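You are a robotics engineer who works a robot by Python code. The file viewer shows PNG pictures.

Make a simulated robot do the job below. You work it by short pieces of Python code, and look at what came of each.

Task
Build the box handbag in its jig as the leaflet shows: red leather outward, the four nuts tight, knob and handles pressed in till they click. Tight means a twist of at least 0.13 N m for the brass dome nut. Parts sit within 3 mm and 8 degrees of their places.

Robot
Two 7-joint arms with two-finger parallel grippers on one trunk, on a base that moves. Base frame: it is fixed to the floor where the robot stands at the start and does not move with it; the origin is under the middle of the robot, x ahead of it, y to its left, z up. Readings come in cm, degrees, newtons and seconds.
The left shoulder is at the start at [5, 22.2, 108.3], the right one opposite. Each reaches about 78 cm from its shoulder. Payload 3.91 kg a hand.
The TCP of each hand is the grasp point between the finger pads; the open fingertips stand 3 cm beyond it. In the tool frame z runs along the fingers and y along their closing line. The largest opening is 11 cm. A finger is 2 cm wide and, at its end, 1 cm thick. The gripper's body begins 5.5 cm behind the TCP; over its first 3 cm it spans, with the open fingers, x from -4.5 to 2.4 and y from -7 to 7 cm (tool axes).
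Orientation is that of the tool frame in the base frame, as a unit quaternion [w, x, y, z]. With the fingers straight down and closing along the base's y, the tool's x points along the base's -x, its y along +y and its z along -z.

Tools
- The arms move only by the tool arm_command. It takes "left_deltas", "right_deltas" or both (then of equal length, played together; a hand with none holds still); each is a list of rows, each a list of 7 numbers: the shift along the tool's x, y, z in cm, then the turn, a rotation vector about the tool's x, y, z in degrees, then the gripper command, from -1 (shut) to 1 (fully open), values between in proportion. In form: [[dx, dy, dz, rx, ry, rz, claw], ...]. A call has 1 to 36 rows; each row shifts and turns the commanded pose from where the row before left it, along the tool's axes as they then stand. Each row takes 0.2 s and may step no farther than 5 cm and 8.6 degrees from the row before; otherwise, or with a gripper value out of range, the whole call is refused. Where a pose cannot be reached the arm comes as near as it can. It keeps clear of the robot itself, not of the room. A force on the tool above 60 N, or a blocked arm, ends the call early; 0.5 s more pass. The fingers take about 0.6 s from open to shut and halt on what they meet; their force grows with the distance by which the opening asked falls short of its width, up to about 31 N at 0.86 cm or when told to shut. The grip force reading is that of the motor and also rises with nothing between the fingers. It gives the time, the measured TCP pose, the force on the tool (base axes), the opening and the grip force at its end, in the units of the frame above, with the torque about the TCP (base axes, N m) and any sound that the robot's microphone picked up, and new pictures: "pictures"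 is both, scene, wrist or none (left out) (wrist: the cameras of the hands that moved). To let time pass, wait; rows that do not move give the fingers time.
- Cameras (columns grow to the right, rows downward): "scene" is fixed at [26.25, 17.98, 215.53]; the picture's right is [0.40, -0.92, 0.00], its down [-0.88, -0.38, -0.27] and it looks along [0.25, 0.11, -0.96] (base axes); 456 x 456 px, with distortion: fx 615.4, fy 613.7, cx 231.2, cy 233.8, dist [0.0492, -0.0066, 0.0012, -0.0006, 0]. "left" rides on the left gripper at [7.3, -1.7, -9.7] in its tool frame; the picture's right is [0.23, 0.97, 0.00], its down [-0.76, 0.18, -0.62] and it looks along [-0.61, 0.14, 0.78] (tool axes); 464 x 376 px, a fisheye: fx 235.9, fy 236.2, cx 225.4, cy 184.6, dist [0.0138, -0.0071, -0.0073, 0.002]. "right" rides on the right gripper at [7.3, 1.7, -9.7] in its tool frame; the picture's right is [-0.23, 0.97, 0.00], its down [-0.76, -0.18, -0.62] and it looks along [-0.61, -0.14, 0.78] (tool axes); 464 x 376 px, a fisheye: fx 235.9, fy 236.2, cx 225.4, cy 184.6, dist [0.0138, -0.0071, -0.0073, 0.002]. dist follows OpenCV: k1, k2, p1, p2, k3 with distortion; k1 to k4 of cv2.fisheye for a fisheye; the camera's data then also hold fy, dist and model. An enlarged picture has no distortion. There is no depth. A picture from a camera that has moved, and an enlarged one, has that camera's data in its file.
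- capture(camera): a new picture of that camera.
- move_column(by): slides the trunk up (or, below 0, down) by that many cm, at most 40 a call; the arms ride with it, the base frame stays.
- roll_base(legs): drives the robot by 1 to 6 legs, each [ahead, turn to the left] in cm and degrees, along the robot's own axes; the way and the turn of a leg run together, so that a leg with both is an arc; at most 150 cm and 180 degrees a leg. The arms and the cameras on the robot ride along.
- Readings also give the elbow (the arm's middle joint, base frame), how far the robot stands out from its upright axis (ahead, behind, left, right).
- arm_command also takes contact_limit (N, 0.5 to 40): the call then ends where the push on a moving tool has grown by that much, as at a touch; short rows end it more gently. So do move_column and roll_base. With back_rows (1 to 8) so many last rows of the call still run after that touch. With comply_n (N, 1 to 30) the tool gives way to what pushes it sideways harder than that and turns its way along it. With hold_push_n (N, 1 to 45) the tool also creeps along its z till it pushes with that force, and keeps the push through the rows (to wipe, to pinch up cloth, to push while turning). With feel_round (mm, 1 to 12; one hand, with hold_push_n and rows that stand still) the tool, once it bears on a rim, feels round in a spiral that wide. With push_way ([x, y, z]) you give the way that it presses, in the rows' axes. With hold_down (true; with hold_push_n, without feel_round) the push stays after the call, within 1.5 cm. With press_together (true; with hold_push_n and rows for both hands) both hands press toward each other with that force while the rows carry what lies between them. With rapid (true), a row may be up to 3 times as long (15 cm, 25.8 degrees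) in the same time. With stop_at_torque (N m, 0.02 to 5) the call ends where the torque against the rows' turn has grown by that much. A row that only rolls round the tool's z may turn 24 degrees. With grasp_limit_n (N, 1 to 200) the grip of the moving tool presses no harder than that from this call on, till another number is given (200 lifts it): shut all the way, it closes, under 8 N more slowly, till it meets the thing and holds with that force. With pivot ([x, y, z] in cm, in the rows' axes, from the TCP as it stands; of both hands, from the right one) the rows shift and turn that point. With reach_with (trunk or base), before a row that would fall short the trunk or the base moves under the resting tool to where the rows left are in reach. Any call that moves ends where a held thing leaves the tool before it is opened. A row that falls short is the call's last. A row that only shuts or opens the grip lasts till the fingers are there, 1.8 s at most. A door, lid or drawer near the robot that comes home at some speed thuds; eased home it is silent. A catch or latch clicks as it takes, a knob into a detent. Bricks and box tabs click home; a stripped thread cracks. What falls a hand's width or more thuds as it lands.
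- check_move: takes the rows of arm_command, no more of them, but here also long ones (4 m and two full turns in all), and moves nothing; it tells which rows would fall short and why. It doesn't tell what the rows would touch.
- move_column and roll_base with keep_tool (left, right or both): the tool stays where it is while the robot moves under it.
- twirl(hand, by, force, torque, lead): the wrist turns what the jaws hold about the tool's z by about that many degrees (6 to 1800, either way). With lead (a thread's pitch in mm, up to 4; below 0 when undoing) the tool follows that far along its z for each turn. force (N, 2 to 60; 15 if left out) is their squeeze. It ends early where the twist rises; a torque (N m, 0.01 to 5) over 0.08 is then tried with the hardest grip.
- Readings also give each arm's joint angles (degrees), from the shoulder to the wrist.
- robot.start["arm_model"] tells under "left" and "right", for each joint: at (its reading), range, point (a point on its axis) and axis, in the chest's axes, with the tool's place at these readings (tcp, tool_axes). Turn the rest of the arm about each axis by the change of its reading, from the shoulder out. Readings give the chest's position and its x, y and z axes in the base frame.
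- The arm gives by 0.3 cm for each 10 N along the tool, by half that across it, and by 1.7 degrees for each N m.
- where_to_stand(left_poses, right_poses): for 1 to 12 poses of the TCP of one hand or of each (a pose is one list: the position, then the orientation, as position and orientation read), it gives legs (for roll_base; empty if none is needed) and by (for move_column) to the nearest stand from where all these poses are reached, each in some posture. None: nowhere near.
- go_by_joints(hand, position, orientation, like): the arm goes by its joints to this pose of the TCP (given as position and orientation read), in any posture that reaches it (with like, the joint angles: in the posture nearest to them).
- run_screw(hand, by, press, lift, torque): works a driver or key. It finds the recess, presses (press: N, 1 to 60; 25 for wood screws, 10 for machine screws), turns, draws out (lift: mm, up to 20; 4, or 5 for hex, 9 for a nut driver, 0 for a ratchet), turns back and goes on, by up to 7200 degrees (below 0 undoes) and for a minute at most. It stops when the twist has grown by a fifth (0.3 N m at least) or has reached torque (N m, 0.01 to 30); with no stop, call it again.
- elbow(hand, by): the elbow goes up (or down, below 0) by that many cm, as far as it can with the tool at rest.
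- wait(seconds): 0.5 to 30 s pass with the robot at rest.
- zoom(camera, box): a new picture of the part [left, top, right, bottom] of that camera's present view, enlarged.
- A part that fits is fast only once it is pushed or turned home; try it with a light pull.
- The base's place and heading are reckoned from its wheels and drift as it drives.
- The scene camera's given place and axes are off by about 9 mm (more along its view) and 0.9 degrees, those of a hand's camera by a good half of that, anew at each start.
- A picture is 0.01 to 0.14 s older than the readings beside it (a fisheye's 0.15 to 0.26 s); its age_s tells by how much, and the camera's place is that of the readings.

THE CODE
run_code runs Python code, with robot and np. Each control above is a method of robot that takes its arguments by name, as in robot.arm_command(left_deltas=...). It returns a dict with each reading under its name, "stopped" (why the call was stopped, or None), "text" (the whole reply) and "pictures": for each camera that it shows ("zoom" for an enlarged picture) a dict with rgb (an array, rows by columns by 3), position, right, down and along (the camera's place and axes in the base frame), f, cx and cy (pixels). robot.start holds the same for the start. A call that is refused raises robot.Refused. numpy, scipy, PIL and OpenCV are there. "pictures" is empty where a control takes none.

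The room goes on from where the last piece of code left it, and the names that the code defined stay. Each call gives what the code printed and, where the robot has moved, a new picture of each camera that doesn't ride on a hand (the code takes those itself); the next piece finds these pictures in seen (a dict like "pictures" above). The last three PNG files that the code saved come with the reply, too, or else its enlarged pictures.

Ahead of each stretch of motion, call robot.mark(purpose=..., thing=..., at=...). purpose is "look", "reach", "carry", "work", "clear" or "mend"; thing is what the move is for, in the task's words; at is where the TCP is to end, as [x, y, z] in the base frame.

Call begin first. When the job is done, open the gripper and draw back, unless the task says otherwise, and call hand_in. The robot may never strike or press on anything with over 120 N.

Request:
begin()

```text
The code runs in /workdir/runs/start0.
time: 0.0
left_position: [29.72, 27.4, 108.54]
left_orientation: [0.0, 0.0, 1.0, -0.001]
left_ft_force: [-0.5, -0.4, -0.7]
left_moment: [-0.02, 0.02, 0.0]
left_grip_width: 11.0
left_grip_force: 0.1
left_joint angles: [-2.8, 125.0, 30.2, 122.5, -47.1, 90.2, -136.9]
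left_elbow: [7.64, 46.17, 126.47]
right_position: [40.1, -3.49, 105.22]
right_orientation: [0.0, 0.002, 1.0, 0.002]
right_ft_force: [0.3, -1.0, -0.8]
right_moment: [0.0, 0.02, -0.04]
right_grip_width: 10.98
right_grip_force: 0.1
right_joint angles: [104.5, 19.0, -77.8, 93.8, -74.6, 105.5, -101.5]
right_elbow: [32.62, -29.82, 115.76]
trunk travel left (down, up): [-32.5, 15.7]
robot x, y, heading: [0.31, -0.02, -0.1]
stands out: [44.7, 29.3, 53.5, 36.2]
chest position: [0.04, -0.02, 108.29]
chest axes: [[1.0, 0.0, 0.0], [0.0, 1.0, 0.0], [0.0, 0.0, 1.0]]
at 0 s; pictures: scene
```

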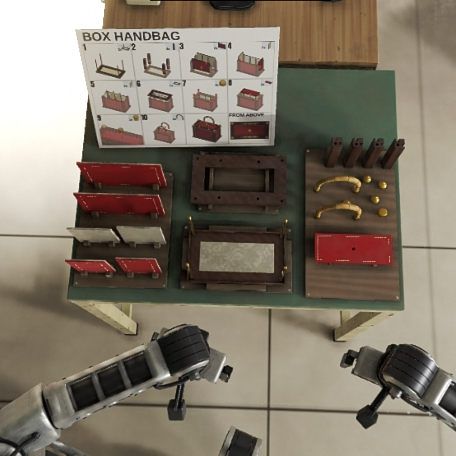

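```python
from PIL import Image
import os
print(robot.start.keys())
print(robot.start['text'])
def sv(p,name):
    Image.fromarray(p['rgb']).save(name)
for i,b in enumerate([[70,20,180,95],[175,20,285,95],[70,80,180,155]]):
    r=robot.zoom(camera='scene',box=b)
    p=r['pictures']['zoom']; print({k:v for k,v in p.items() if k!='rgb'},p['rgb'].shape)
    sv(p,f'z{i}.png')
```

```text
dict_keys(['stopped', 'text', 'time', 'left_position', 'left_orientation', 'left_ft_force', 'left_moment', 'left_grip_width', 'left_grip_force', 'left_joint angles', 'left_elbow', 'right_position', 'right_orientation', 'right_ft_force', 'right_moment', 'right_grip_width', 'right_grip_force', 'right_joint angles', 'right_elbow', 'trunk travel left (down, up)', 'robot x, y, heading', 'stands out', 'chest position', 'chest axes', 'pictures', 'arm_model'])
time: 0.0
left_position: [29.72, 27.4, 108.54]
left_orientation: [0.0, 0.0, 1.0, -0.001]
left_ft_force: [-0.5, -0.4, -0.7]
left_moment: [-0.02, 0.02, 0.0]
left_grip_width: 11.0
left_grip_force: 0.1
left_joint angles: [-2.8, 125.0, 30.2, 122.5, -47.1, 90.2, -136.9]
left_elbow: [7.64, 46.17, 126.47]
right_position: [40.1, -3.49, 105.22]
right_orientation: [0.0, 0.002, 1.0, 0.002]
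right_ft_force: [0.3, -1.0, -0.8]
right_moment: [0.0, 0.02, -0.04]
right_grip_width: 10.98
right_grip_force: 0.1
right_joint angles: [104.5, 19.0, -77.8, 93.8, -74.6, 105.5, -101.5]
right_elbow: [32.62, -29.82, 115.76]
trunk travel left (down, up): [-32.5, 15.7]
robot x, y, heading: [0.31, -0.02, -0.1]
stands out: [44.7, 29.3, 53.5, 36.2]
chest position: [0.04, -0.02, 108.29]
chest axes: [[1.0, 0.0, 0.0], [0.0, 1.0, 0.0], [0.0, 0.0, 1.0]]
{'position': array([ 26.25,  17.98, 215.53]), 'right': array([ 0.3954, -0.9185,  0.    ]), 'down': array([-0.8841, -0.3806, -0.2712]), 'along': array([ 0.2491,  0.1072, -0.9625]), 'f': 2564.7, 'cx': 667.8, 'cy': 961.1, 'age_s': 0.09} (456, 456, 3)
{'position': array([ 26.25,  17.98, 215.53]), 'right': array([ 0.3954, -0.9185,  0.    ]), 'down': array([-0.8841, -0.3806, -0.2712]), 'along': array([ 0.2491,  0.1072, -0.9625]), 'f': 2557.0, 'cx': 232.6, 'cy': 959.7, 'age_s': 0.09} (456, 456, 3)
{'position': array([ 26.25,  17.98, 215.53]), 'right': array([ 0.3954, -0.9185,  0.    ]), 'down': array([-0.8841, -0.3806, -0.2712]), 'along': array([ 0.2491,  0.1072, -0.9625]), 'f': 2562.8, 'cx': 668.3, 'cy': 712.2, 'age_s': 0.09} (456, 456, 3)
at 0 s; pictures: z0.png, z1.png, z2.png
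```

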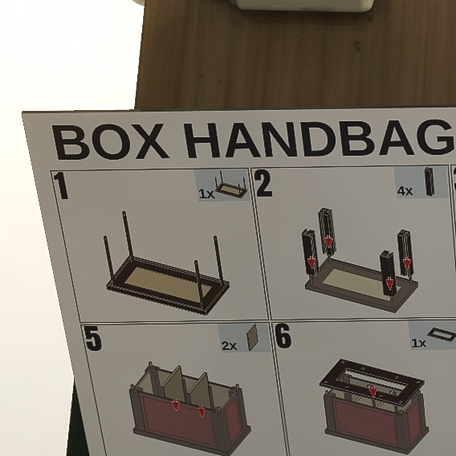

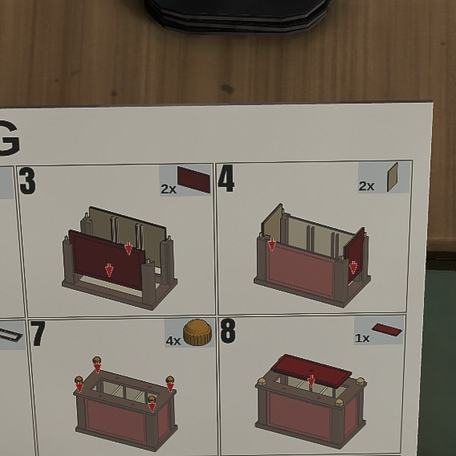

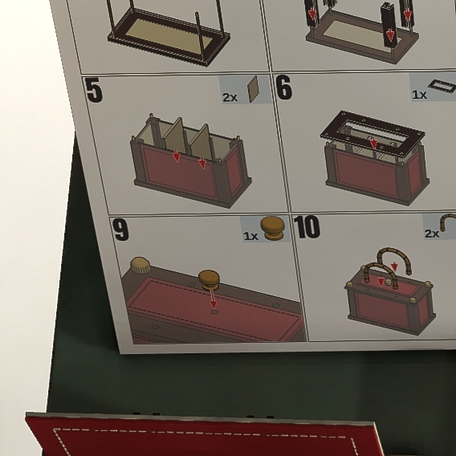

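```python
def zs(box,name=None,cam='scene'):
    r=robot.zoom(camera=cam,box=box)
    p=r['pictures']['zoom']
    if name: sv(p,name)
    return p
def tile(ps,name,n=3):
    ims=[p['rgb'] if isinstance(p,dict) else p for p in ps]
    h=max(i.shape[0] for i in ims); w=max(i.shape[1] for i in ims)
    rows=(len(ims)+n-1)//n
    out=np.zeros((rows*h,n*w,3),np.uint8)
    for k,i in enumerate(ims):
        out[(k//n)*h:(k//n)*h+i.shape[0],(k%n)*w:(k%n)*w+i.shape[1]]=i
    Image.fromarray(out).save(name)
cells=[]
for (x,y) in [(106,60),(155,60),(204,58),(253,58),(113,95),(159,95),(204,95),(250,94),(119,127),(163,127),(205,127),(248,127)]:
    cells.append(zs([x-28,y-28,x+28,y+28]))
tile(cells[:4],'a.png',2);tile(cells[4:8],'b.png',2);tile(cells[8:],'c.png',2)
```

```text
at 0 s; pictures: a.png, b.png, c.png
```

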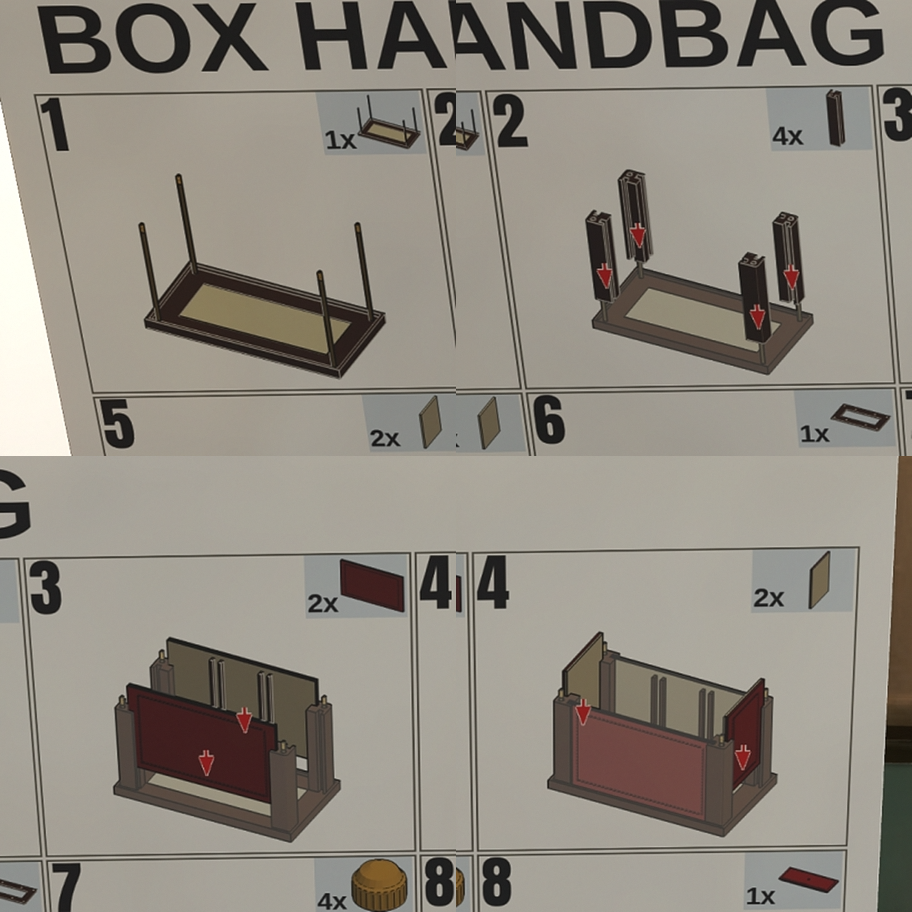

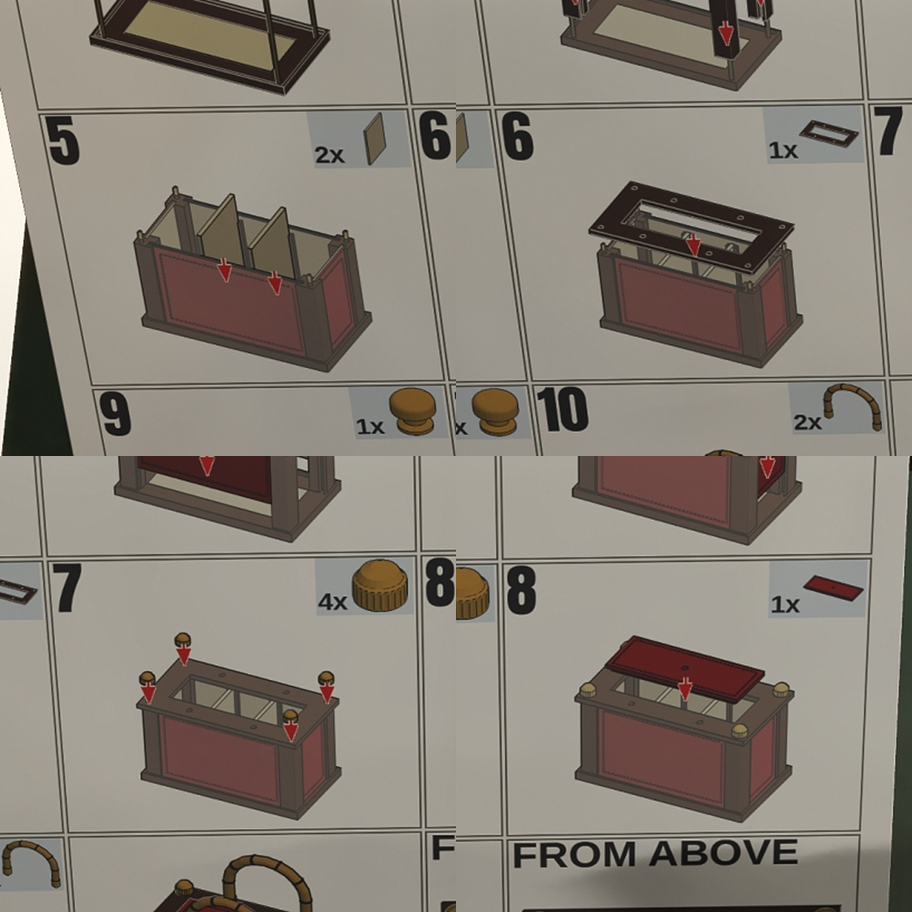

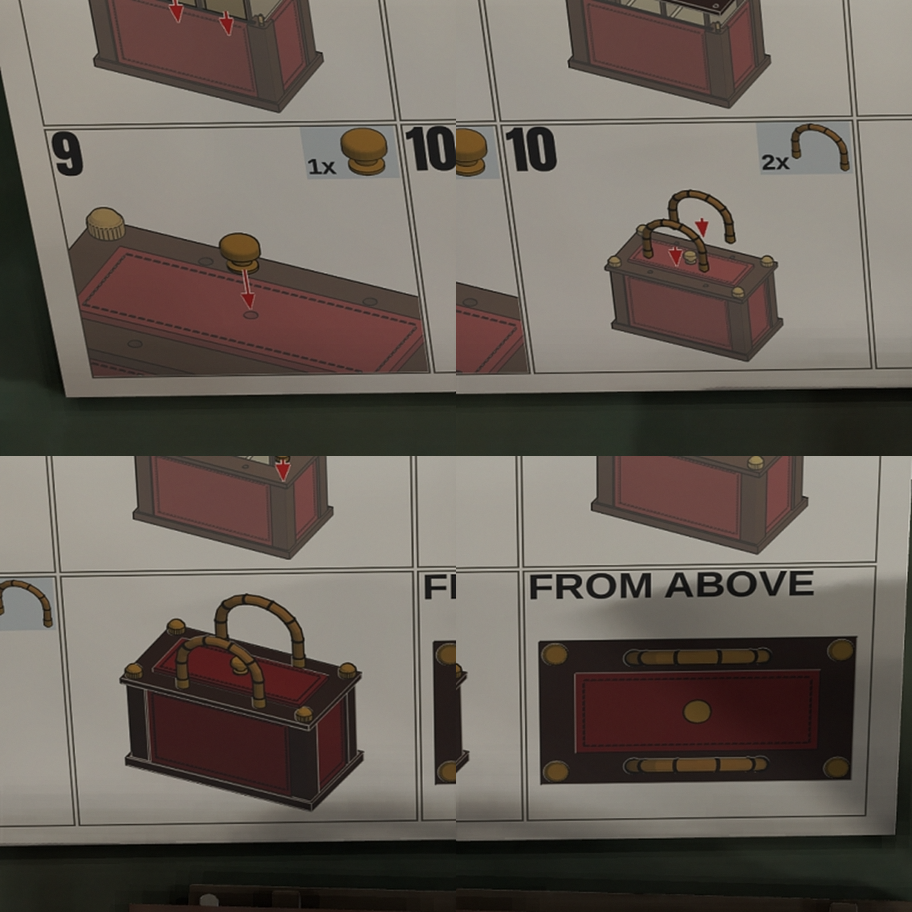

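```python
ps=[zs([60,150,180,270]),zs([60,200,180,320]),zs([175,130,300,255]),zs([175,190,300,315])]
tile(ps,'a.png',2)
ps=[zs([310,115,410,215]),zs([300,155,400,255]),zs([300,210,410,320]),zs([320,120,370,170])]
tile(ps,'b.png',2)
ps=[zs([170,205,240,275]),zs([230,205,300,275]),zs([170,240,240,310]),zs([230,240,300,310])]
tile(ps,'c.png',2)
```

```text
at 0 s; pictures: a.png, b.png, c.png
```

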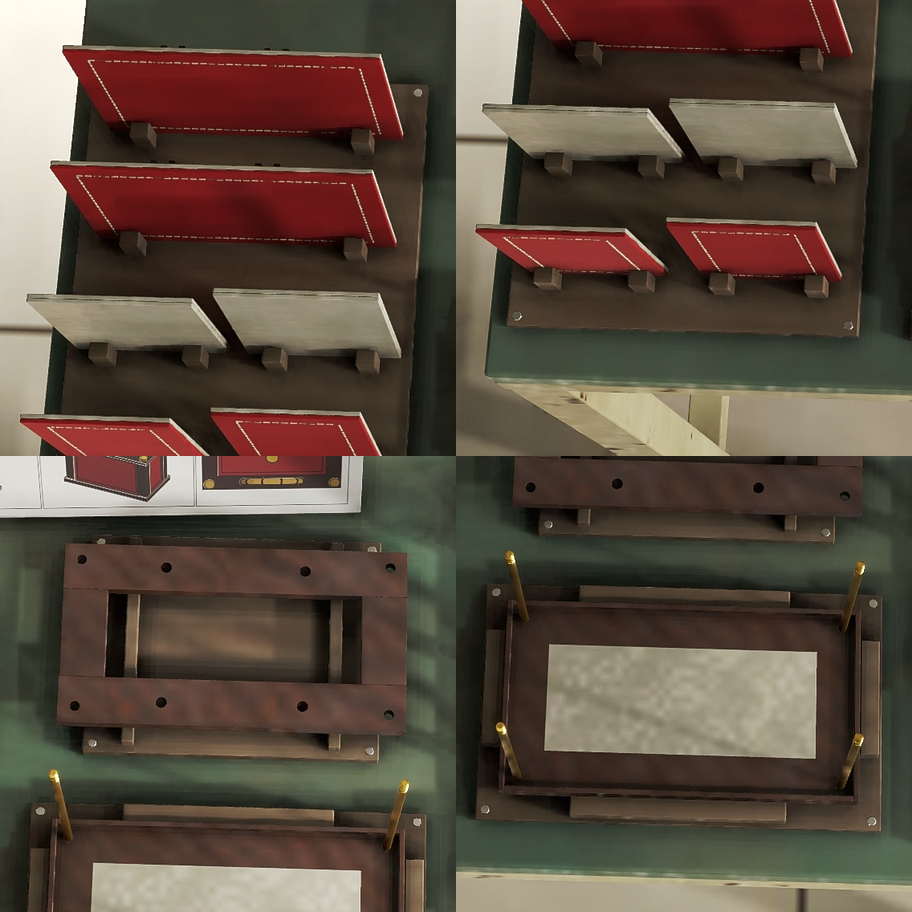

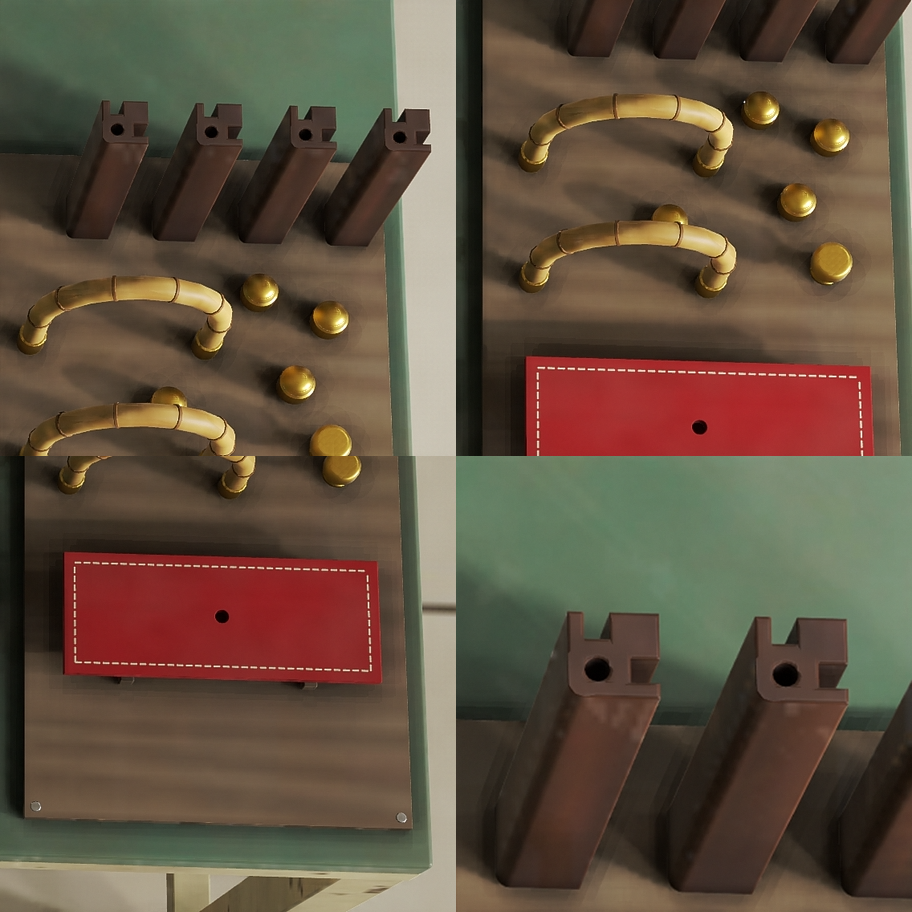

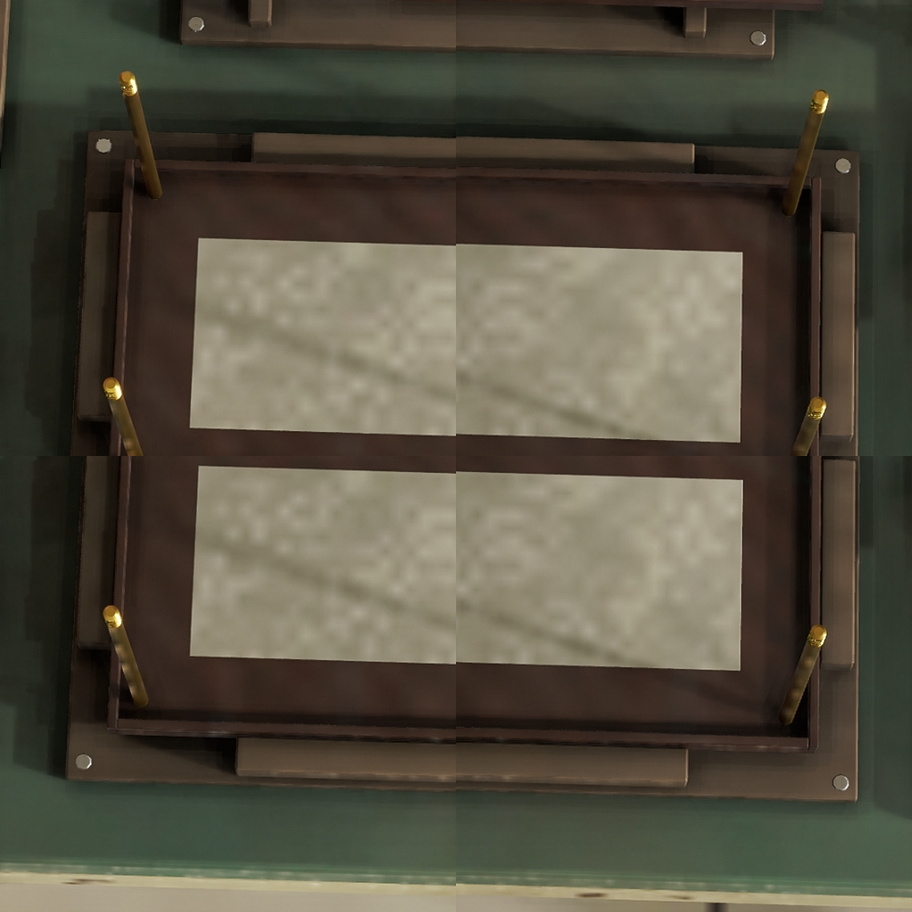

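```python
L=robot.capture(camera='left')['pictures']['left']; R=robot.capture(camera='right')['pictures']['right']
for p in (L,R): print({k:v for k,v in p.items() if k!='rgb'})
import cv2
tile([cv2.resize(L['rgb'],None,fx=2,fy=2),cv2.resize(R['rgb'],None,fx=2,fy=2)],'a.png',1)
S=robot.capture(camera='scene')['pictures']['scene']
print({k:v for k,v in S.items() if k!='rgb'})
Image.fromarray(cv2.resize(S['rgb'],None,fx=2.2,fy=2.2,interpolation=cv2.INTER_CUBIC)).save('b.png')
print(robot.start['arm_model'])
```

```text
{'position': array([ 22.31,  25.75, 118.32]), 'right': array([-0.2253,  0.9742,  0.0014]), 'down': array([0.7626, 0.1755, 0.6226]), 'along': array([ 0.6064,  0.1413, -0.7826]), 'f': 235.9, 'cx': 225.4, 'cy': 184.6, 'fy': 236.2, 'dist': array([ 0.0138, -0.0071, -0.0073,  0.002 ]), 'model': 'fisheye', 'age_s': 0.159}
{'position': array([ 33.09,  -1.72, 114.86]), 'right': array([2.274e-01, 9.738e-01, 4.000e-04]), 'down': array([ 0.7622, -0.1783,  0.6224]), 'along': array([ 0.6062, -0.1413, -0.7827]), 'f': 235.9, 'cx': 225.4, 'cy': 184.6, 'fy': 236.2, 'dist': array([ 0.0138, -0.0071, -0.0073,  0.002 ]), 'model': 'fisheye', 'age_s': 0.183}
{'position': array([ 26.25,  17.98, 215.53]), 'right': array([ 0.3954, -0.9185,  0.    ]), 'down': array([-0.8841, -0.3806, -0.2712]), 'along': array([ 0.2491,  0.1072, -0.9625]), 'f': 615.4, 'cx': 231.2, 'cy': 233.8, 'fy': 613.7, 'dist': array([ 0.0492, -0.0066,  0.0012, -0.0006,  0.    ]), 'model': 'radial', 'age_s': 0.09}
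{'left': {'at': [-2.79, 124.98, 30.18, 122.54, -47.05, 90.18, -136.87], 'range': [[-66.0, 170.0], [-23.0, 147.0], [-147.0, 147.0], [2.0, 144.0], [-164.0, 164.0], [-115.0, 115.0], [-172.0, 172.0]], 'point': [[5.0, 15.78, 0.0], [5.0, 22.22, 0.0], [5.25, 29.54, 5.11], [7.6, 46.03, 17.78], [15.32, 40.8, 19.17], [29.61, 27.41, 19.24], [29.61, 27.41, 13.74]], 'axis': [[0.0, -1.0, 0.0], [0.9988, 0.0, -0.0487], [-0.0279, -0.8194, -0.5726], [0.4676, 0.4956, -0.7319], [-0.7298, 0.6837, -0.0033], [0.6837, 0.7298, 0.0001], [-0.0002, 0.0001, 1.0]], 'slides': [False, False, False, False, False, False, False], 'tcp': [29.62, 27.41, 0.24], 'tool_axes': [[-1.0, 0.0, -0.0002], [0.0, 1.0, -0.0001], [0.0002, -0.0001, -1.0]]}, 'right': {'at': [104.55, 18.96, -77.84, 93.8, -74.6, 105.46, -101.52], 'range': [[-66.0, 170.0], [-23.0, 147.0], [-147.0, 147.0], [2.0, 144.0], [-164.0, 164.0], [-115.0, 115.0], [-172.0, 172.0]], 'point': [[5.0, -15.78, 0.0], [5.0, -22.22, 0.0], [13.17, -25.13, 2.12], [32.75, -30.05, 7.64], [36.39, -21.87, 10.61], [40.18, -3.39, 15.85], [40.18, -3.38, 10.35]], 'axis': [[0.0, -1.0, 0.0], [0.2512, 0.0, -0.9679], [0.9154, -0.325, 0.2375], [-0.3118, -0.1993, 0.929], [0.1933, 0.944, 0.2674], [-0.9797, 0.2006, 0.0001], [0.0001, 0.0009, -1.0]], 'slides': [False, False, False, False, False, False, False], 'tcp': [40.18, -3.37, -3.15], 'tool_axes': [[-1.0, 0.0009, -0.0001], [0.0009, 1.0, 0.0009], [0.0001, 0.0009, -1.0]]}}
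at 0 s; pictures: a.png, b.png
```

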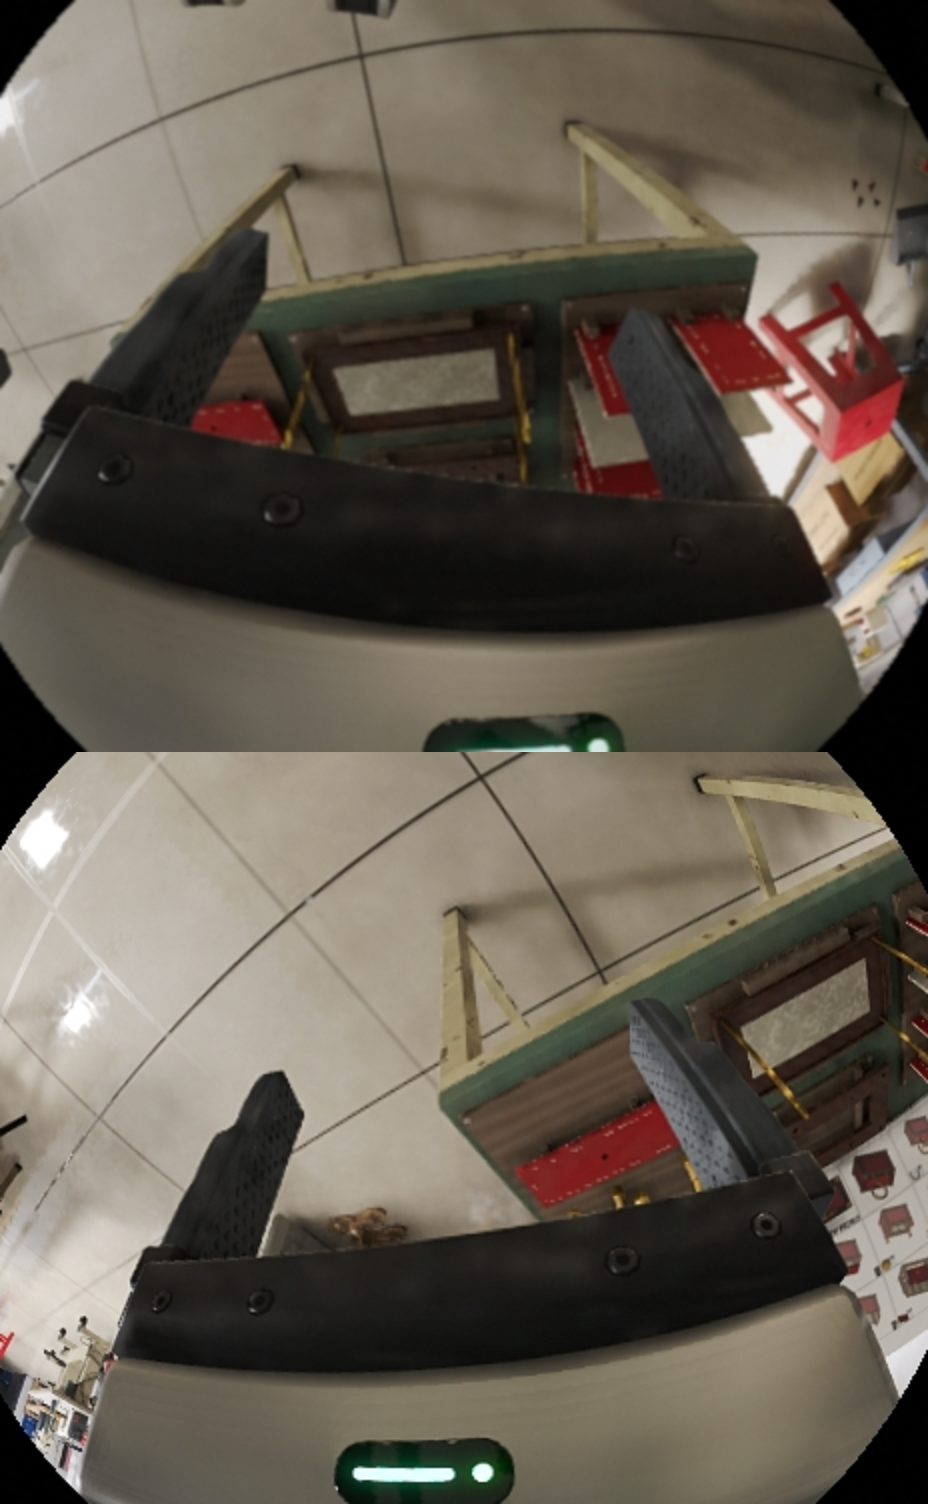

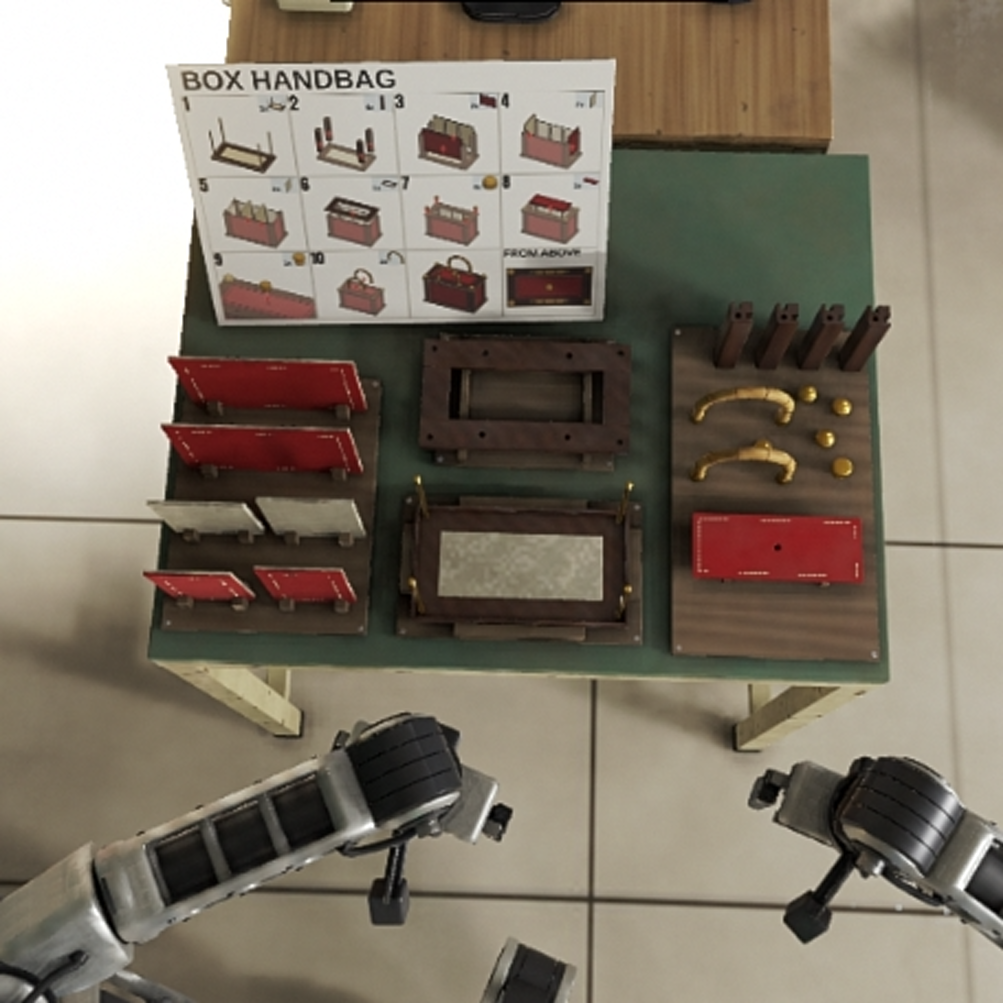

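```python
from scipy.spatial.transform import Rotation as Rot
from scipy.optimize import least_squares
import cv2, pickle
np.set_printoptions(precision=3,suppress=True,linewidth=150)
def camR(p): return np.array([p['right'],p['down'],p['along']]).T
def raycam(p,uv):
    uv=np.atleast_2d(np.array(uv,float))
    K=np.array([[p['f'],0,p['cx']],[0,p.get('fy',p['f']),p['cy']],[0,0,1]])
    m=p.get('model')
    if m=='fisheye':
        x=(uv[:,0]-K[0,2])/K[0,0]; y=(uv[:,1]-K[1,2])/K[1,1]; td=np.hypot(x,y); t=td.copy(); k=p['dist']
        for _ in range(20):
            t=td/(1+k[0]*t**2+k[1]*t**4+k[2]*t**6+k[3]*t**8)
        s=np.sin(t)/np.maximum(td,1e-9)
        return np.c_[x*s,y*s,np.cos(t)]
    if m=='radial':
        n=cv2.undistortPoints(uv.reshape(-1,1,2),K,np.array(p['dist'])).reshape(-1,2)
    else:
        n=np.c_[(uv[:,0]-K[0,2])/K[0,0],(uv[:,1]-K[1,2])/K[1,1]]
    d=np.c_[n,np.ones(len(n))]
    return d/np.linalg.norm(d,axis=1)[:,None]
def ray(p,uv): return (camR(p)@raycam(p,uv).T).T
def projcam(p,c):
    c=np.atleast_2d(c); m=p.get('model'); fy=p.get('fy',p['f'])
    if m=='fisheye':
        r=np.hypot(c[:,0],c[:,1]); t=np.arctan2(r,c[:,2]); k=p['dist']
        td=t*(1+k[0]*t**2+k[1]*t**4+k[2]*t**6+k[3]*t**8); x=c[:,0]/np.maximum(r,1e-9)*td; y=c[:,1]/np.maximum(r,1e-9)*td
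    else:
        x=c[:,0]/c[:,2]; y=c[:,1]/c[:,2]
        if m=='radial':
            k1,k2,p1,p2,k3=p['dist']; r2=x*x+y*y; f=1+k1*r2+k2*r2**2+k3*r2**3
            x,y=x*f+2*p1*x*y+p2*(r2+2*x*x), y*f+p1*(r2+2*y*y)+2*p2*x*y
    return np.c_[x*p['f']+p['cx'],y*fy+p['cy']]
def proj(p,X): return projcam(p,(np.atleast_2d(X)-p['position'])@camR(p))
def onz(p,uv,z):
    d=ray(p,uv); t=(z-p['position'][2])/d[:,2]
    return p['position']+d*t[:,None]
def tri(obs):
    A=np.zeros((3,3)); b=np.zeros(3)
    for p,uv in obs:
        d=ray(p,uv)[0]; M=np.eye(3)-np.outer(d,d); A+=M; b+=M@p['position']
    X=np.linalg.solve(A,b)
    res=[np.linalg.norm(np.cross(X-p['position'],ray(p,uv)[0])) for p,uv in obs]
    return X,np.array(res)
zl=zs([135,125,285,275],cam='left'); zr=zs([335,65,455,185],cam='right')
for p in (zl,zr): print({k:v for k,v in p.items() if k!='rgb'},p['rgb'].shape)
zc=zs([175,190,300,315])
tile([zl,zr,zc],'a.png',2)
```

```text
{'position': array([ 22.31,  25.75, 118.32]), 'right': array([-0.225,  0.974,  0.001]), 'down': array([0.763, 0.175, 0.623]), 'along': array([ 0.606,  0.141, -0.783]), 'f': 667.4, 'cx': 282.7, 'cy': 180.9, 'age_s': 0.159} (464, 464, 3)
{'position': array([ 33.09,  -1.72, 114.86]), 'right': array([0.227, 0.974, 0.   ]), 'down': array([ 0.762, -0.178,  0.622]), 'along': array([ 0.606, -0.141, -0.783]), 'f': 373.6, 'cx': -186.9, 'cy': 400.5, 'age_s': 0.183} (464, 464, 3)
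at 0 s; pictures: a.png
```

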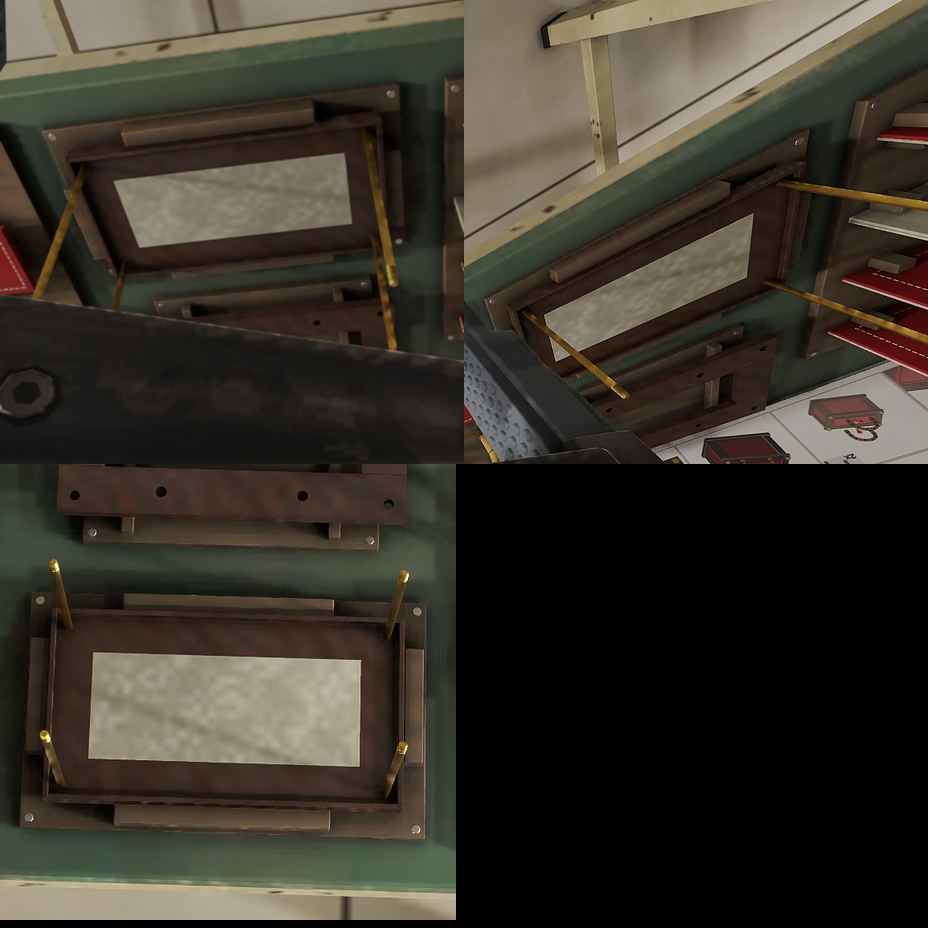

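```python
pts={'FL':[(zc,(93,189)),(zl,(352,222)),(zr,(284,278))],
'FR':[(zc,(361,196)),(zl,(139,247)),(zr,(91,362))],
'NR':[(zc,(359,303)),(zl,(114,181)),(zr,(80,314))],
'NL':[(zc,(89,295)),(zl,(345,153)),(zr,(289,213))],
'rodNLtip':[(zc,(44,270)),(zl,(393,284))],
'rodNRtip':[(zc,(403,282)),(zr,(160,395))],
'rodNLbase':[(zc,(63,320)),(zl,(367,133)),(zr,(315,184))],
'rodNRbase':[(zc,(387,331)),(zl,(83,169)),(zr,(63,315))],
'screwNL':[(zc,(29,354)),(zl,(391,93)),(zr,(335,143))],
'screwNR':[(zc,(415,365)),(zl,(52,135)),(zr,(28,302))],
}
for k,o in pts.items(): print(k,*tri(o), tri(o[1:])[0] if len(o)>2 else '')
```

```text
FL [56.441 39.272 78.942] [0.699 0.606 0.475] [55.845 39.196 79.283]
FR [62.799 23.299 78.895] [0.524 0.534 0.506] [61.701 23.058 79.746]
NR [56.221 20.815 78.989] [0.655 0.577 0.544] [55.199 20.632 79.857]
NL [50.024 36.744 78.901] [0.788 0.604 0.443] [49.501 36.772 79.153]
rodNLtip [48.5  37.87 92.28] [0.398 0.398] 
rodNRtip [55.395 18.898 93.363] [0.421 0.421] 
rodNLbase [47.918 37.64  78.974] [0.831 0.634 0.392] [47.516 37.836 79.028]
rodNRbase [55.164 18.582 79.771] [0.597 0.71  0.519] [54.288 18.492 80.507]
screwNL [45.255 38.779 77.74 ] [0.837 0.8   0.426] [44.792 38.867 77.879]
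screwNR [54.168 16.007 77.723] [0.72  0.837 0.517] [53.092 15.844 78.738]
at 0 s; pictures: none, as the robot has not moved
```

```python
th=np.radians(21.6)
U=np.array([np.cos(th),np.sin(th),0]); V=np.array([-np.sin(th),np.cos(th),0])
def T(X): X=np.atleast_2d(X); return np.c_[X@U,X@V,X[:,2]]
def Ti(Y): Y=np.atleast_2d(np.array(Y,float)); return Y[:,:1]*U+Y[:,1:2]*V+Y[:,2:3]*np.array([0,0,1.])
def sp(u,v,z): return T(onz(S,[(u/2.2,v/2.2)],z))[0]
for n,(u,v,z) in dict(tabNL=(148,657,77),tabNR=(888,682,77),tabFR=(868,155,77),
 liningFL=(440,532,79),liningNR=(603,601,79),
 post1b=(722,368,78),post4b=(850,371,78),post1t=(740,310,89),post4t=(879,313,89),
 h1l=(697,417,78),h1r=(785,420,78),h2l=(698,476,78),h2r=(787,479,78),
 n1=(808,394,79),n2=(841,407,79),n3=(825,438,79),n4=(763,446,79),knob=(842,467,79.5),
 lidFL=(694,514,81),lidNR=(863,584,81),
 frFL=(424,338,81),frNR=(630,453,81),
 p1l=(168,357,89),p1r=(355,363,89),p1br=(368,411,78),p2l=(161,424,89),p2r=(350,429,89),
 d1l=(146,500,89),d1r=(245,503,89),d2l=(256,498,89),d2r=(352,500,89),
 e1l=(143,571,89),e1r=(233,574,89),e2l=(254,566,89),e2r=(343,569,89),e2br=(357,602,78),
 leafBL=(218,324,77),leafBR=(603,320,77),leafTR=(615,60,100)).items(): print(n,sp(u,v,z))
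print('floor legs',sp(290,735,0),sp(745,750,0))
```

```text
tabNL [53.692 44.796 77.   ]
tabNR [ 53.347 -31.114  77.   ]
tabFR [114.022 -31.575  77.   ]
liningFL [67.349 15.289 79.   ]
liningNR [60.484 -1.791 79.   ]
post1b [ 87.02  -14.506  78.   ]
post4b [ 87.056 -28.34   78.   ]
post1t [ 88.901 -14.673  89.   ]
post4t [ 88.947 -28.648  89.   ]
h1l [ 81.274 -11.752  78.   ]
h1r [ 81.203 -21.183  78.   ]
h2l [ 74.603 -11.805  78.   ]
h2r [ 74.546 -21.225  78.   ]
n1 [ 83.874 -23.507  79.   ]
n2 [ 82.486 -26.973  79.   ]
n3 [ 78.925 -25.157  79.   ]
n4 [ 77.835 -18.578  79.   ]
knob [ 75.568 -26.71   79.5  ]
lidFL [ 69.52  -10.947  81.   ]
lidNR [ 62.63  -27.983  81.   ]
frFL [88.319 17.808 81.   ]
frNR [75.97  -4.317 81.   ]
p1l [82.057 42.633 89.   ]
p1r [81.997 23.947 89.   ]
p1br [80.916 23.686 78.   ]
p2l [74.94  42.636 89.   ]
p2r [74.981 24.023 89.   ]
d1l [67.085 43.31  89.   ]
d1r [67.06  33.729 89.   ]
d2l [67.598 32.706 89.   ]
d2r [67.668 23.381 89.   ]
e1l [60.003 42.865 89.   ]
e1r [59.947 34.283 89.   ]
e2l [60.791 32.347 89.   ]
e2r [60.737 23.818 89.   ]
e2br [59.849 23.606 78.   ]
leafBL [90.981 40.9   77.   ]
leafBR [92.761 -1.581 77.   ]
leafTR [109.987  -0.995 100.   ]
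floor legs [54.501 42.216  0.   ] [ 54.269 -29.44    0.   ]
at 0 s; pictures: none, as the robot has not moved
```

```python
def Rdown(yaw):  # yaw in deg, base frame; 0 = camera on the robot's side
    return Rot.from_euler('z',yaw,degrees=True)*Rot.from_matrix(np.diag([-1,1,-1.]))
def q_of(R): q=R.as_quat(); return [float(q[3]),float(q[0]),float(q[1]),float(q[2])]
def R_of(q): return Rot.from_quat([q[1],q[2],q[3],q[0]])
def P(a,b,z,yaw): return [float(x) for x in Ti([a,b,z])[0]]+q_of(Rdown(yaw+21.6))
rp=[P(88,-14.6,87,-90),P(88,-28.6,87,-90),P(88,-28.6,95,-90),P(58.5,17.3,104,-90),P(69.3,17.3,104,-180),P(69.3,-3.3,104,-270),P(58.5,-3.3,88,0),P(84,-23.5,81,-90),P(66,-19.5,82,-90),P(64,7,95,-90)]
lp=[P(81,33,88,90),P(74,33,88,90),P(66,38,88,90),P(59,28,88,90),P(59,38,88,90),P(58.5,7,103,90),P(69.3,7,103,270),P(64,-3.3,103,180),P(64,17.3,103,0),P(82,7,82,90)]
r=robot.where_to_stand(left_poses=lp,right_poses=rp); print(r['text'])
print(onz(L,[(107,1),(180,3),(195,8)],0), onz(L,[(107,1),(180,3)],10))
z1=zs([80,0,220,70],cam='left'); z2=zs([180,370,330,456])
tile([z1,z2],'a.png',2)
```

```text
legs: None
by: None
[[ 16.065 -34.513   0.   ]
 [ 15.187   2.915   0.   ]
 [ 16.637  10.325   0.   ]] [[ 16.593 -29.42   10.   ]
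 [ 15.789   4.845  10.   ]]
at 0 s; pictures: scene, a.png
```

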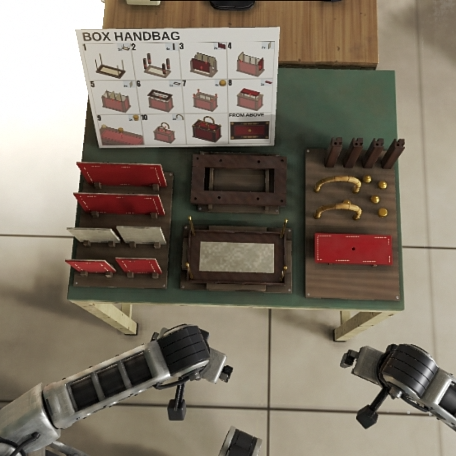

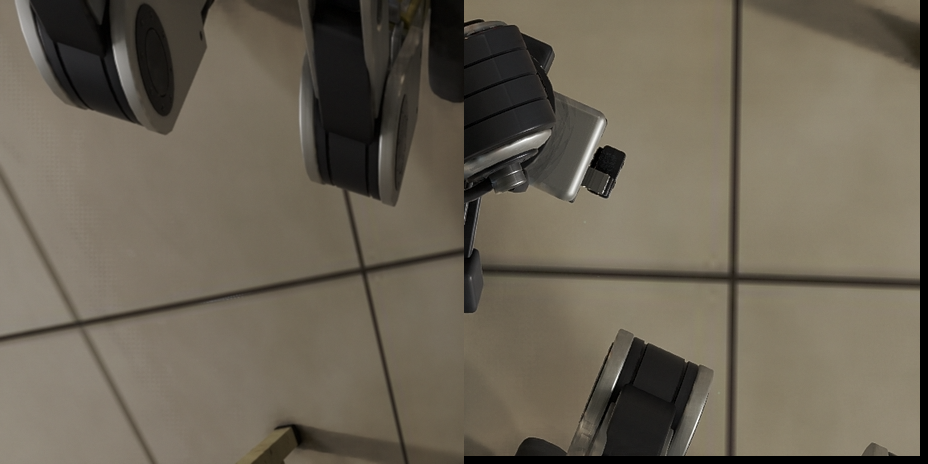

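```python
def stand_T(legs):
    x,y,h=0,0,0
    for d,t in legs:
        t=np.radians(t)
        if abs(t)<1e-6: x+=d*np.cos(h); y+=d*np.sin(h)
        else:
            x+=d/t*(np.sin(h+t)-np.sin(h)); y+=-d/t*(np.cos(h+t)-np.cos(h))
        h+=t
    return T([x,y,0])[0][:2],np.degrees(h)-21.6
def wts(**k):
    r=robot.where_to_stand(**k)
    return r['legs'],r['by'],(stand_T(r['legs']) if r['legs'] is not None else None)
print('R',wts(right_poses=rp))
print('L',wts(left_poses=lp))
for p in rp: print('r',T(p[:3])[0],wts(right_poses=[p]))
for p in lp: print('l',T(p[:3])[0],wts(left_poses=[p]))
```

```text
R ([[0.0, 26.6], [33.54, 0.0], [0.0, 3.4]], 0.0, (array([33.412,  2.923]), np.float64(8.400000000000002)))
L ([[0.0, 18.4], [23.72, 0.0], [0.0, -18.4]], 0.0, (array([23.683, -1.324]), np.float64(-21.6)))
r [ 88.  -14.6  87. ] ([[0.0, 26.6], [33.54, 0.0], [0.0, 3.4]], 0.0, (array([33.412,  2.923]), np.float64(8.400000000000002)))
r [ 88.  -28.6  87. ] ([[0.0, 36.9], [37.5, 0.0], [0.0, -6.9]], 0.0, (array([36.171,  9.895]), np.float64(8.400000000000002)))
r [ 88.  -28.6  95. ] ([[0.0, 36.9], [37.5, 0.0], [0.0, -6.9]], 0.0, (array([36.171,  9.895]), np.float64(8.400000000000002)))
r [ 58.5  17.3 104. ] ([[0.0, 45.0], [31.82, 0.0], [0.0, -45.0]], 0.0, (array([29.203, 12.637]), np.float64(-21.6)))
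r [ 69.3  17.3 104. ] ([[0.0, 45.0], [31.82, 0.0], [0.0, -30.0]], 10.0, (array([29.203, 12.637]), np.float64(-6.6)))
r [ 69.3  -3.3 104. ] ([[0.0, 45.0], [31.82, 0.0], [0.0, -45.0]], 0.0, (array([29.203, 12.637]), np.float64(-21.6)))
r [58.5 -3.3 88. ] ([[0.0, 45.0], [21.21, 0.0], [0.0, -45.0]], 0.0, (array([19.466,  8.424]), np.float64(-21.6)))
r [ 84.  -23.5  81. ] ([[0.0, 36.9], [37.5, 0.0], [0.0, -21.9]], 0.0, (array([36.171,  9.895]), np.float64(-6.6)))
r [ 66.  -19.5  82. ] ([[0.0, 18.4], [23.72, 0.0], [0.0, -18.4]], 0.0, (array([23.683, -1.324]), np.float64(-21.6)))
r [64.  7. 95.] ([[0.0, 45.0], [31.82, 0.0], [0.0, -45.0]], 0.0, (array([29.203, 12.637]), np.float64(-21.6)))
l [81. 33. 88.] ([[0.0, 18.4], [23.72, 0.0], [0.0, -18.4]], 0.0, (array([23.683, -1.324]), np.float64(-21.6)))
l [74. 33. 88.] ([[0.0, 26.6], [16.77, 0.0], [0.0, -26.6]], 0.0, (array([16.706,  1.462]), np.float64(-21.6)))
l [66. 38. 88.] ([[0.0, 45.0], [10.61, 0.0], [0.0, -45.0]], 0.0, (array([9.737, 4.214]), np.float64(-21.6)))
l [59. 28. 88.] ([], 0.0, (array([0., 0.]), np.float64(-21.6)))
l [59. 38. 88.] ([[7.5, 0.0]], 0.0, (array([ 6.973, -2.761]), np.float64(-21.6)))
l [ 58.5   7.  103. ] ([[7.5, 0.0]], 0.0, (array([ 6.973, -2.761]), np.float64(-21.6)))
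l [ 69.3   7.  103. ] ([[15.0, 0.0]], 0.0, (array([13.947, -5.522]), np.float64(-21.6)))
l [ 64.   -3.3 103. ] ([[15.0, 0.0]], 0.0, (array([13.947, -5.522]), np.float64(-21.6)))
l [ 64.   17.3 103. ] ([[7.5, 0.0]], 0.0, (array([ 6.973, -2.761]), np.float64(-21.6)))
l [82.  7. 82.] ([[0.0, 18.4], [23.72, 0.0], [0.0, -18.4]], 0.0, (array([23.683, -1.324]), np.float64(-21.6)))
at 0 s; pictures: scene
```

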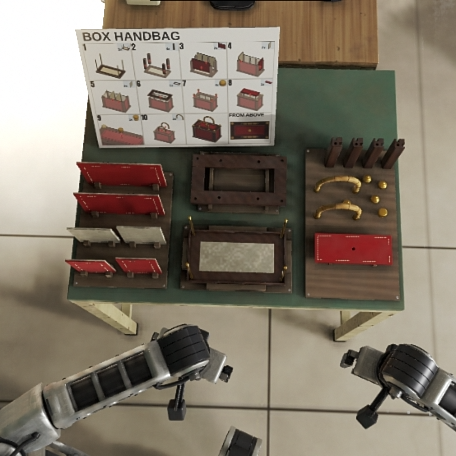

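```python
AM=robot.start['arm_model']
def fk(hand,q,full=False):
    m=AM[hand]; Rm=np.eye(3); t=np.zeros(3); pts=[];axs=[]
    for i in range(7):
        ax=np.array(m['axis'][i]); ax=ax/np.linalg.norm(ax); p=np.array(m['point'][i])
        pts.append(Rm@p+t); axs.append(Rm@ax)
        Ri=Rot.from_rotvec(ax*np.radians(q[i]-m['at'][i])).as_matrix()
        t=t+Rm@(p-Ri@p); Rm=Rm@Ri
    pos=Rm@np.array(m['tcp'])+t; Rt=Rm@np.array(m['tool_axes']).T
    return (pos,Rt,np.array(pts),np.array(axs)) if full else (pos,Rt)
def ik(hand,pos,Rt,q0,it=60,w=0.0):
    rg=np.array(AM[hand]['range']); q=np.array(q0,float); mid=rg.mean(1); half=(rg[:,1]-rg[:,0])/2
    for k in range(it):
        p,Rc,pts,axs=fk(hand,q,True)
        e=np.r_[pos-p,20*Rot.from_matrix(Rt@Rc.T).as_rotvec()]
        J=np.r_[np.cross(axs,p-pts).T,20*axs.T]
        Jp=J.T@np.linalg.inv(J@J.T+0.3*np.eye(6))
        g=-((q-mid)/half)**7*0.15 if k<it-8 else np.zeros(7)
        dq=Jp@e+(np.eye(7)-np.linalg.pinv(J)@J)@g
        dq=np.degrees(dq); dq*=min(1,20/max(1e-9,abs(dq).max()))
        q=np.clip(q+dq,rg[:,0],rg[:,1])
    p,Rc=fk(hand,q)
    return q,np.linalg.norm(pos-p)+20*np.linalg.norm(Rot.from_matrix(Rt@Rc.T).as_rotvec()),np.min(np.r_[q-rg[:,0],rg[:,1]-q])
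def tryp(hand,stand,a,b,z,yaw,cz=108.3):
    sa,sb,sh=stand; Rs=Rot.from_euler('z',-sh,degrees=True)
    pos=Rs.apply([a-sa,b-sb,z-cz]); Rt=Rdown(yaw-sh).as_matrix()
    q0=np.array([60,50,-50,90,-50,90,0.]) if hand=='right' else np.array([60,50,50,90,-50,90,0.])
    best=None
    for q0 in (np.array(AM[hand]['at']),np.array(AM['left' if hand=='right' else 'right']['at'])):
      for j7 in (-100,0,100):
        q0=q0.copy(); q0[6]=j7
        q,e,m=ik(hand,pos,Rt,q0,40)
        if best is None or (e<0.1,m)>(best[1]<0.1,best[2]): best=(q,e,m)
    return best
print(fk('left',AM['right']['at'])[0],fk('right',AM['right']['at'])[0])
RP=[(88,-14.6,87,-90),(88,-28.6,87,-90),(88,-28.6,95,-90),(58.5,17.3,104,-90),(58.5,17.3,88,-90),(69.3,17.3,104,-180),(69.3,-3.3,104,-270),(58.5,-3.3,88,0),(58.5,-3.3,104,0),(84,-23.5,81,-90),(66,-19.5,82,-90),(64,7,95,-90)]
LP=[(81,33,88,90),(74,33,88,90),(66,38,88,90),(59,28,88,90),(59,38,88,90),(58.5,7,103,90),(69.3,7,103,270),(64,-3.3,103,180),(64,17.3,103,0),(82,7,82,90)]
for st in [(31,6,0)]:
    for p in RP: q,e,m=tryp('right',st,*p); print('R',p,np.round(q),round(e,2),round(m))
    for p in LP: q,e,m=tryp('left',st,*p); print('L',p,np.round(q),round(e,2),round(m))
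```

```text
[40.185  3.36  -3.145] [40.18 -3.37 -3.15]
R (88, -14.6, 87, -90) [ 90.  29. -96.  63. -87.  85. -56.] 0.0 30
R (88, -28.6, 87, -90) [ 89.  41. -94.  56. -88.  86. -75.] 0.0 29
R (88, -28.6, 95, -90) [100.  40. -98.  55. -83.  93. -75.] 0.0 22
R (58.5, 17.3, 104, -90) [123.  -5. -90.  94. -57.  85.   8.] 0.0 18
R (58.5, 17.3, 88, -90) [ 95.  -7. -96. 101. -87.  83.  18.] 0.0 16
R (69.3, 17.3, 104, -180) [117.  -7. -94.  73. -62.  91.  79.] 0.0 16
R (69.3, -3.3, 104, -270) [ 132.   29. -112.  106.  -55.   82.  157.] 0.0 15
R (58.5, -3.3, 88, 0) [ 93.  36. -96. 135. -91.  85. -80.] 0.0 9
R (58.5, -3.3, 104, 0) [119.  36. -86. 127. -58.  93. -88.] 0.0 17
R (84, -23.5, 81, -90) [ 83.  45. -94.  74. -93.  80. -60.] 0.0 35
R (66, -19.5, 82, -90) [  76.   66.  -90.  124. -102.   83.  -32.] 0.0 20
R (64, 7, 95, -90) [108.  14. -96. 110. -74.  82.   4.] 0.0 33
L (81, 33, 88, 90) [ 92.  49. -96.  87. -88.  86. -52.] 0.0 29
L (74, 33, 88, 90) [ 92.  59. -95. 106. -90.  86. -43.] 0.0 29
L (66, 38, 88, 90) [-35. 116.  21. 123. -79.  65. -47.] 0.0 21
L (59, 28, 88, 90) [-41. 128.  31. 142. -83.  59. -17.] 0.0 2
L (59, 38, 88, 90) [-19.  91.  15. 137. -92.  86. -42.] 0.0 7
L (58.5, 7, 103, 90) [119.  18. -88. 117. -60.  87.   9.] 0.0 27
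L (69.3, 7, 103, 270) [ 133.   13. -114.   97.  -49.   76.  160.] 0.0 12
L (64, -3.3, 103, 180) [118.  -1. -92.  90. -62.  88.  90.] 0.0 22
L (64, 17.3, 103, 0) [ 119.   39.  -93.  119.  -63.   92. -100.] 0.0 23
L (82, 7, 82, 90) [ 84.   8. -95.  66. -93.  82. -31.] 0.0 31
at 0 s; pictures: none, as the robot has not moved
```

```python
def f(x):
    legs=[[6,x[0]],[x[1],0],[6,21.6-x[0]]]
    return stand_T(legs)[0]+T([0.3,0,0])[0][:2]-np.array([29.3,7])
x=least_squares(f,[40,18]).x; legs=[[6,round(x[0],1)],[round(x[1],1),0],[6,round(21.6-x[0],1)]]
print(legs)
robot.mark(purpose='reach',thing='the work table with the jig and the corner posts',at=[float(v) for v in Ti([69.2,3.5,105.2])[0]])
r=robot.roll_base(legs=legs); print(r['text'])
```

```text
[[6, np.float64(41.3)], [np.float64(18.3), 0], [6, np.float64(-19.7)]]
time: 4.8
left_position: [41.81, 53.93, 108.58]
left_orientation: [0.0, -0.187, 0.982, -0.001]
left_ft_force: [0.3, 0.0, -0.8]
left_moment: [0.0, 0.01, -0.01]
left_grip_width: 11.0
left_grip_force: 0.1
left_joint angles: [-2.8, 124.9, 30.1, 122.6, -47.1, 90.2, -136.9]
left_elbow: [14.49, 63.36, 125.99]
right_position: [63.03, 29.27, 105.24]
right_orientation: [0.0, -0.187, 0.982, 0.0]
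right_ft_force: [0.2, 0.0, -0.2]
right_moment: [0.0, -0.01, -0.02]
right_grip_width: 10.98
right_grip_force: 0.1
right_joint angles: [104.5, 18.9, -77.8, 93.8, -74.6, 105.5, -101.5]
right_elbow: [66.0, 1.53, 116.05]
trunk travel left (down, up): [-32.5, 15.7]
robot x, y, heading: [24.51, 17.64, 21.7]
stands out: [44.7, 29.3, 53.5, 36.2]
chest position: [24.52, 17.46, 108.28]
chest axes: [[0.9295, 0.3688, -0.0001], [-0.3688, 0.9295, 0.0001], [0.0001, -0.0001, 1.0]]
at 5 s; pictures: scene
```

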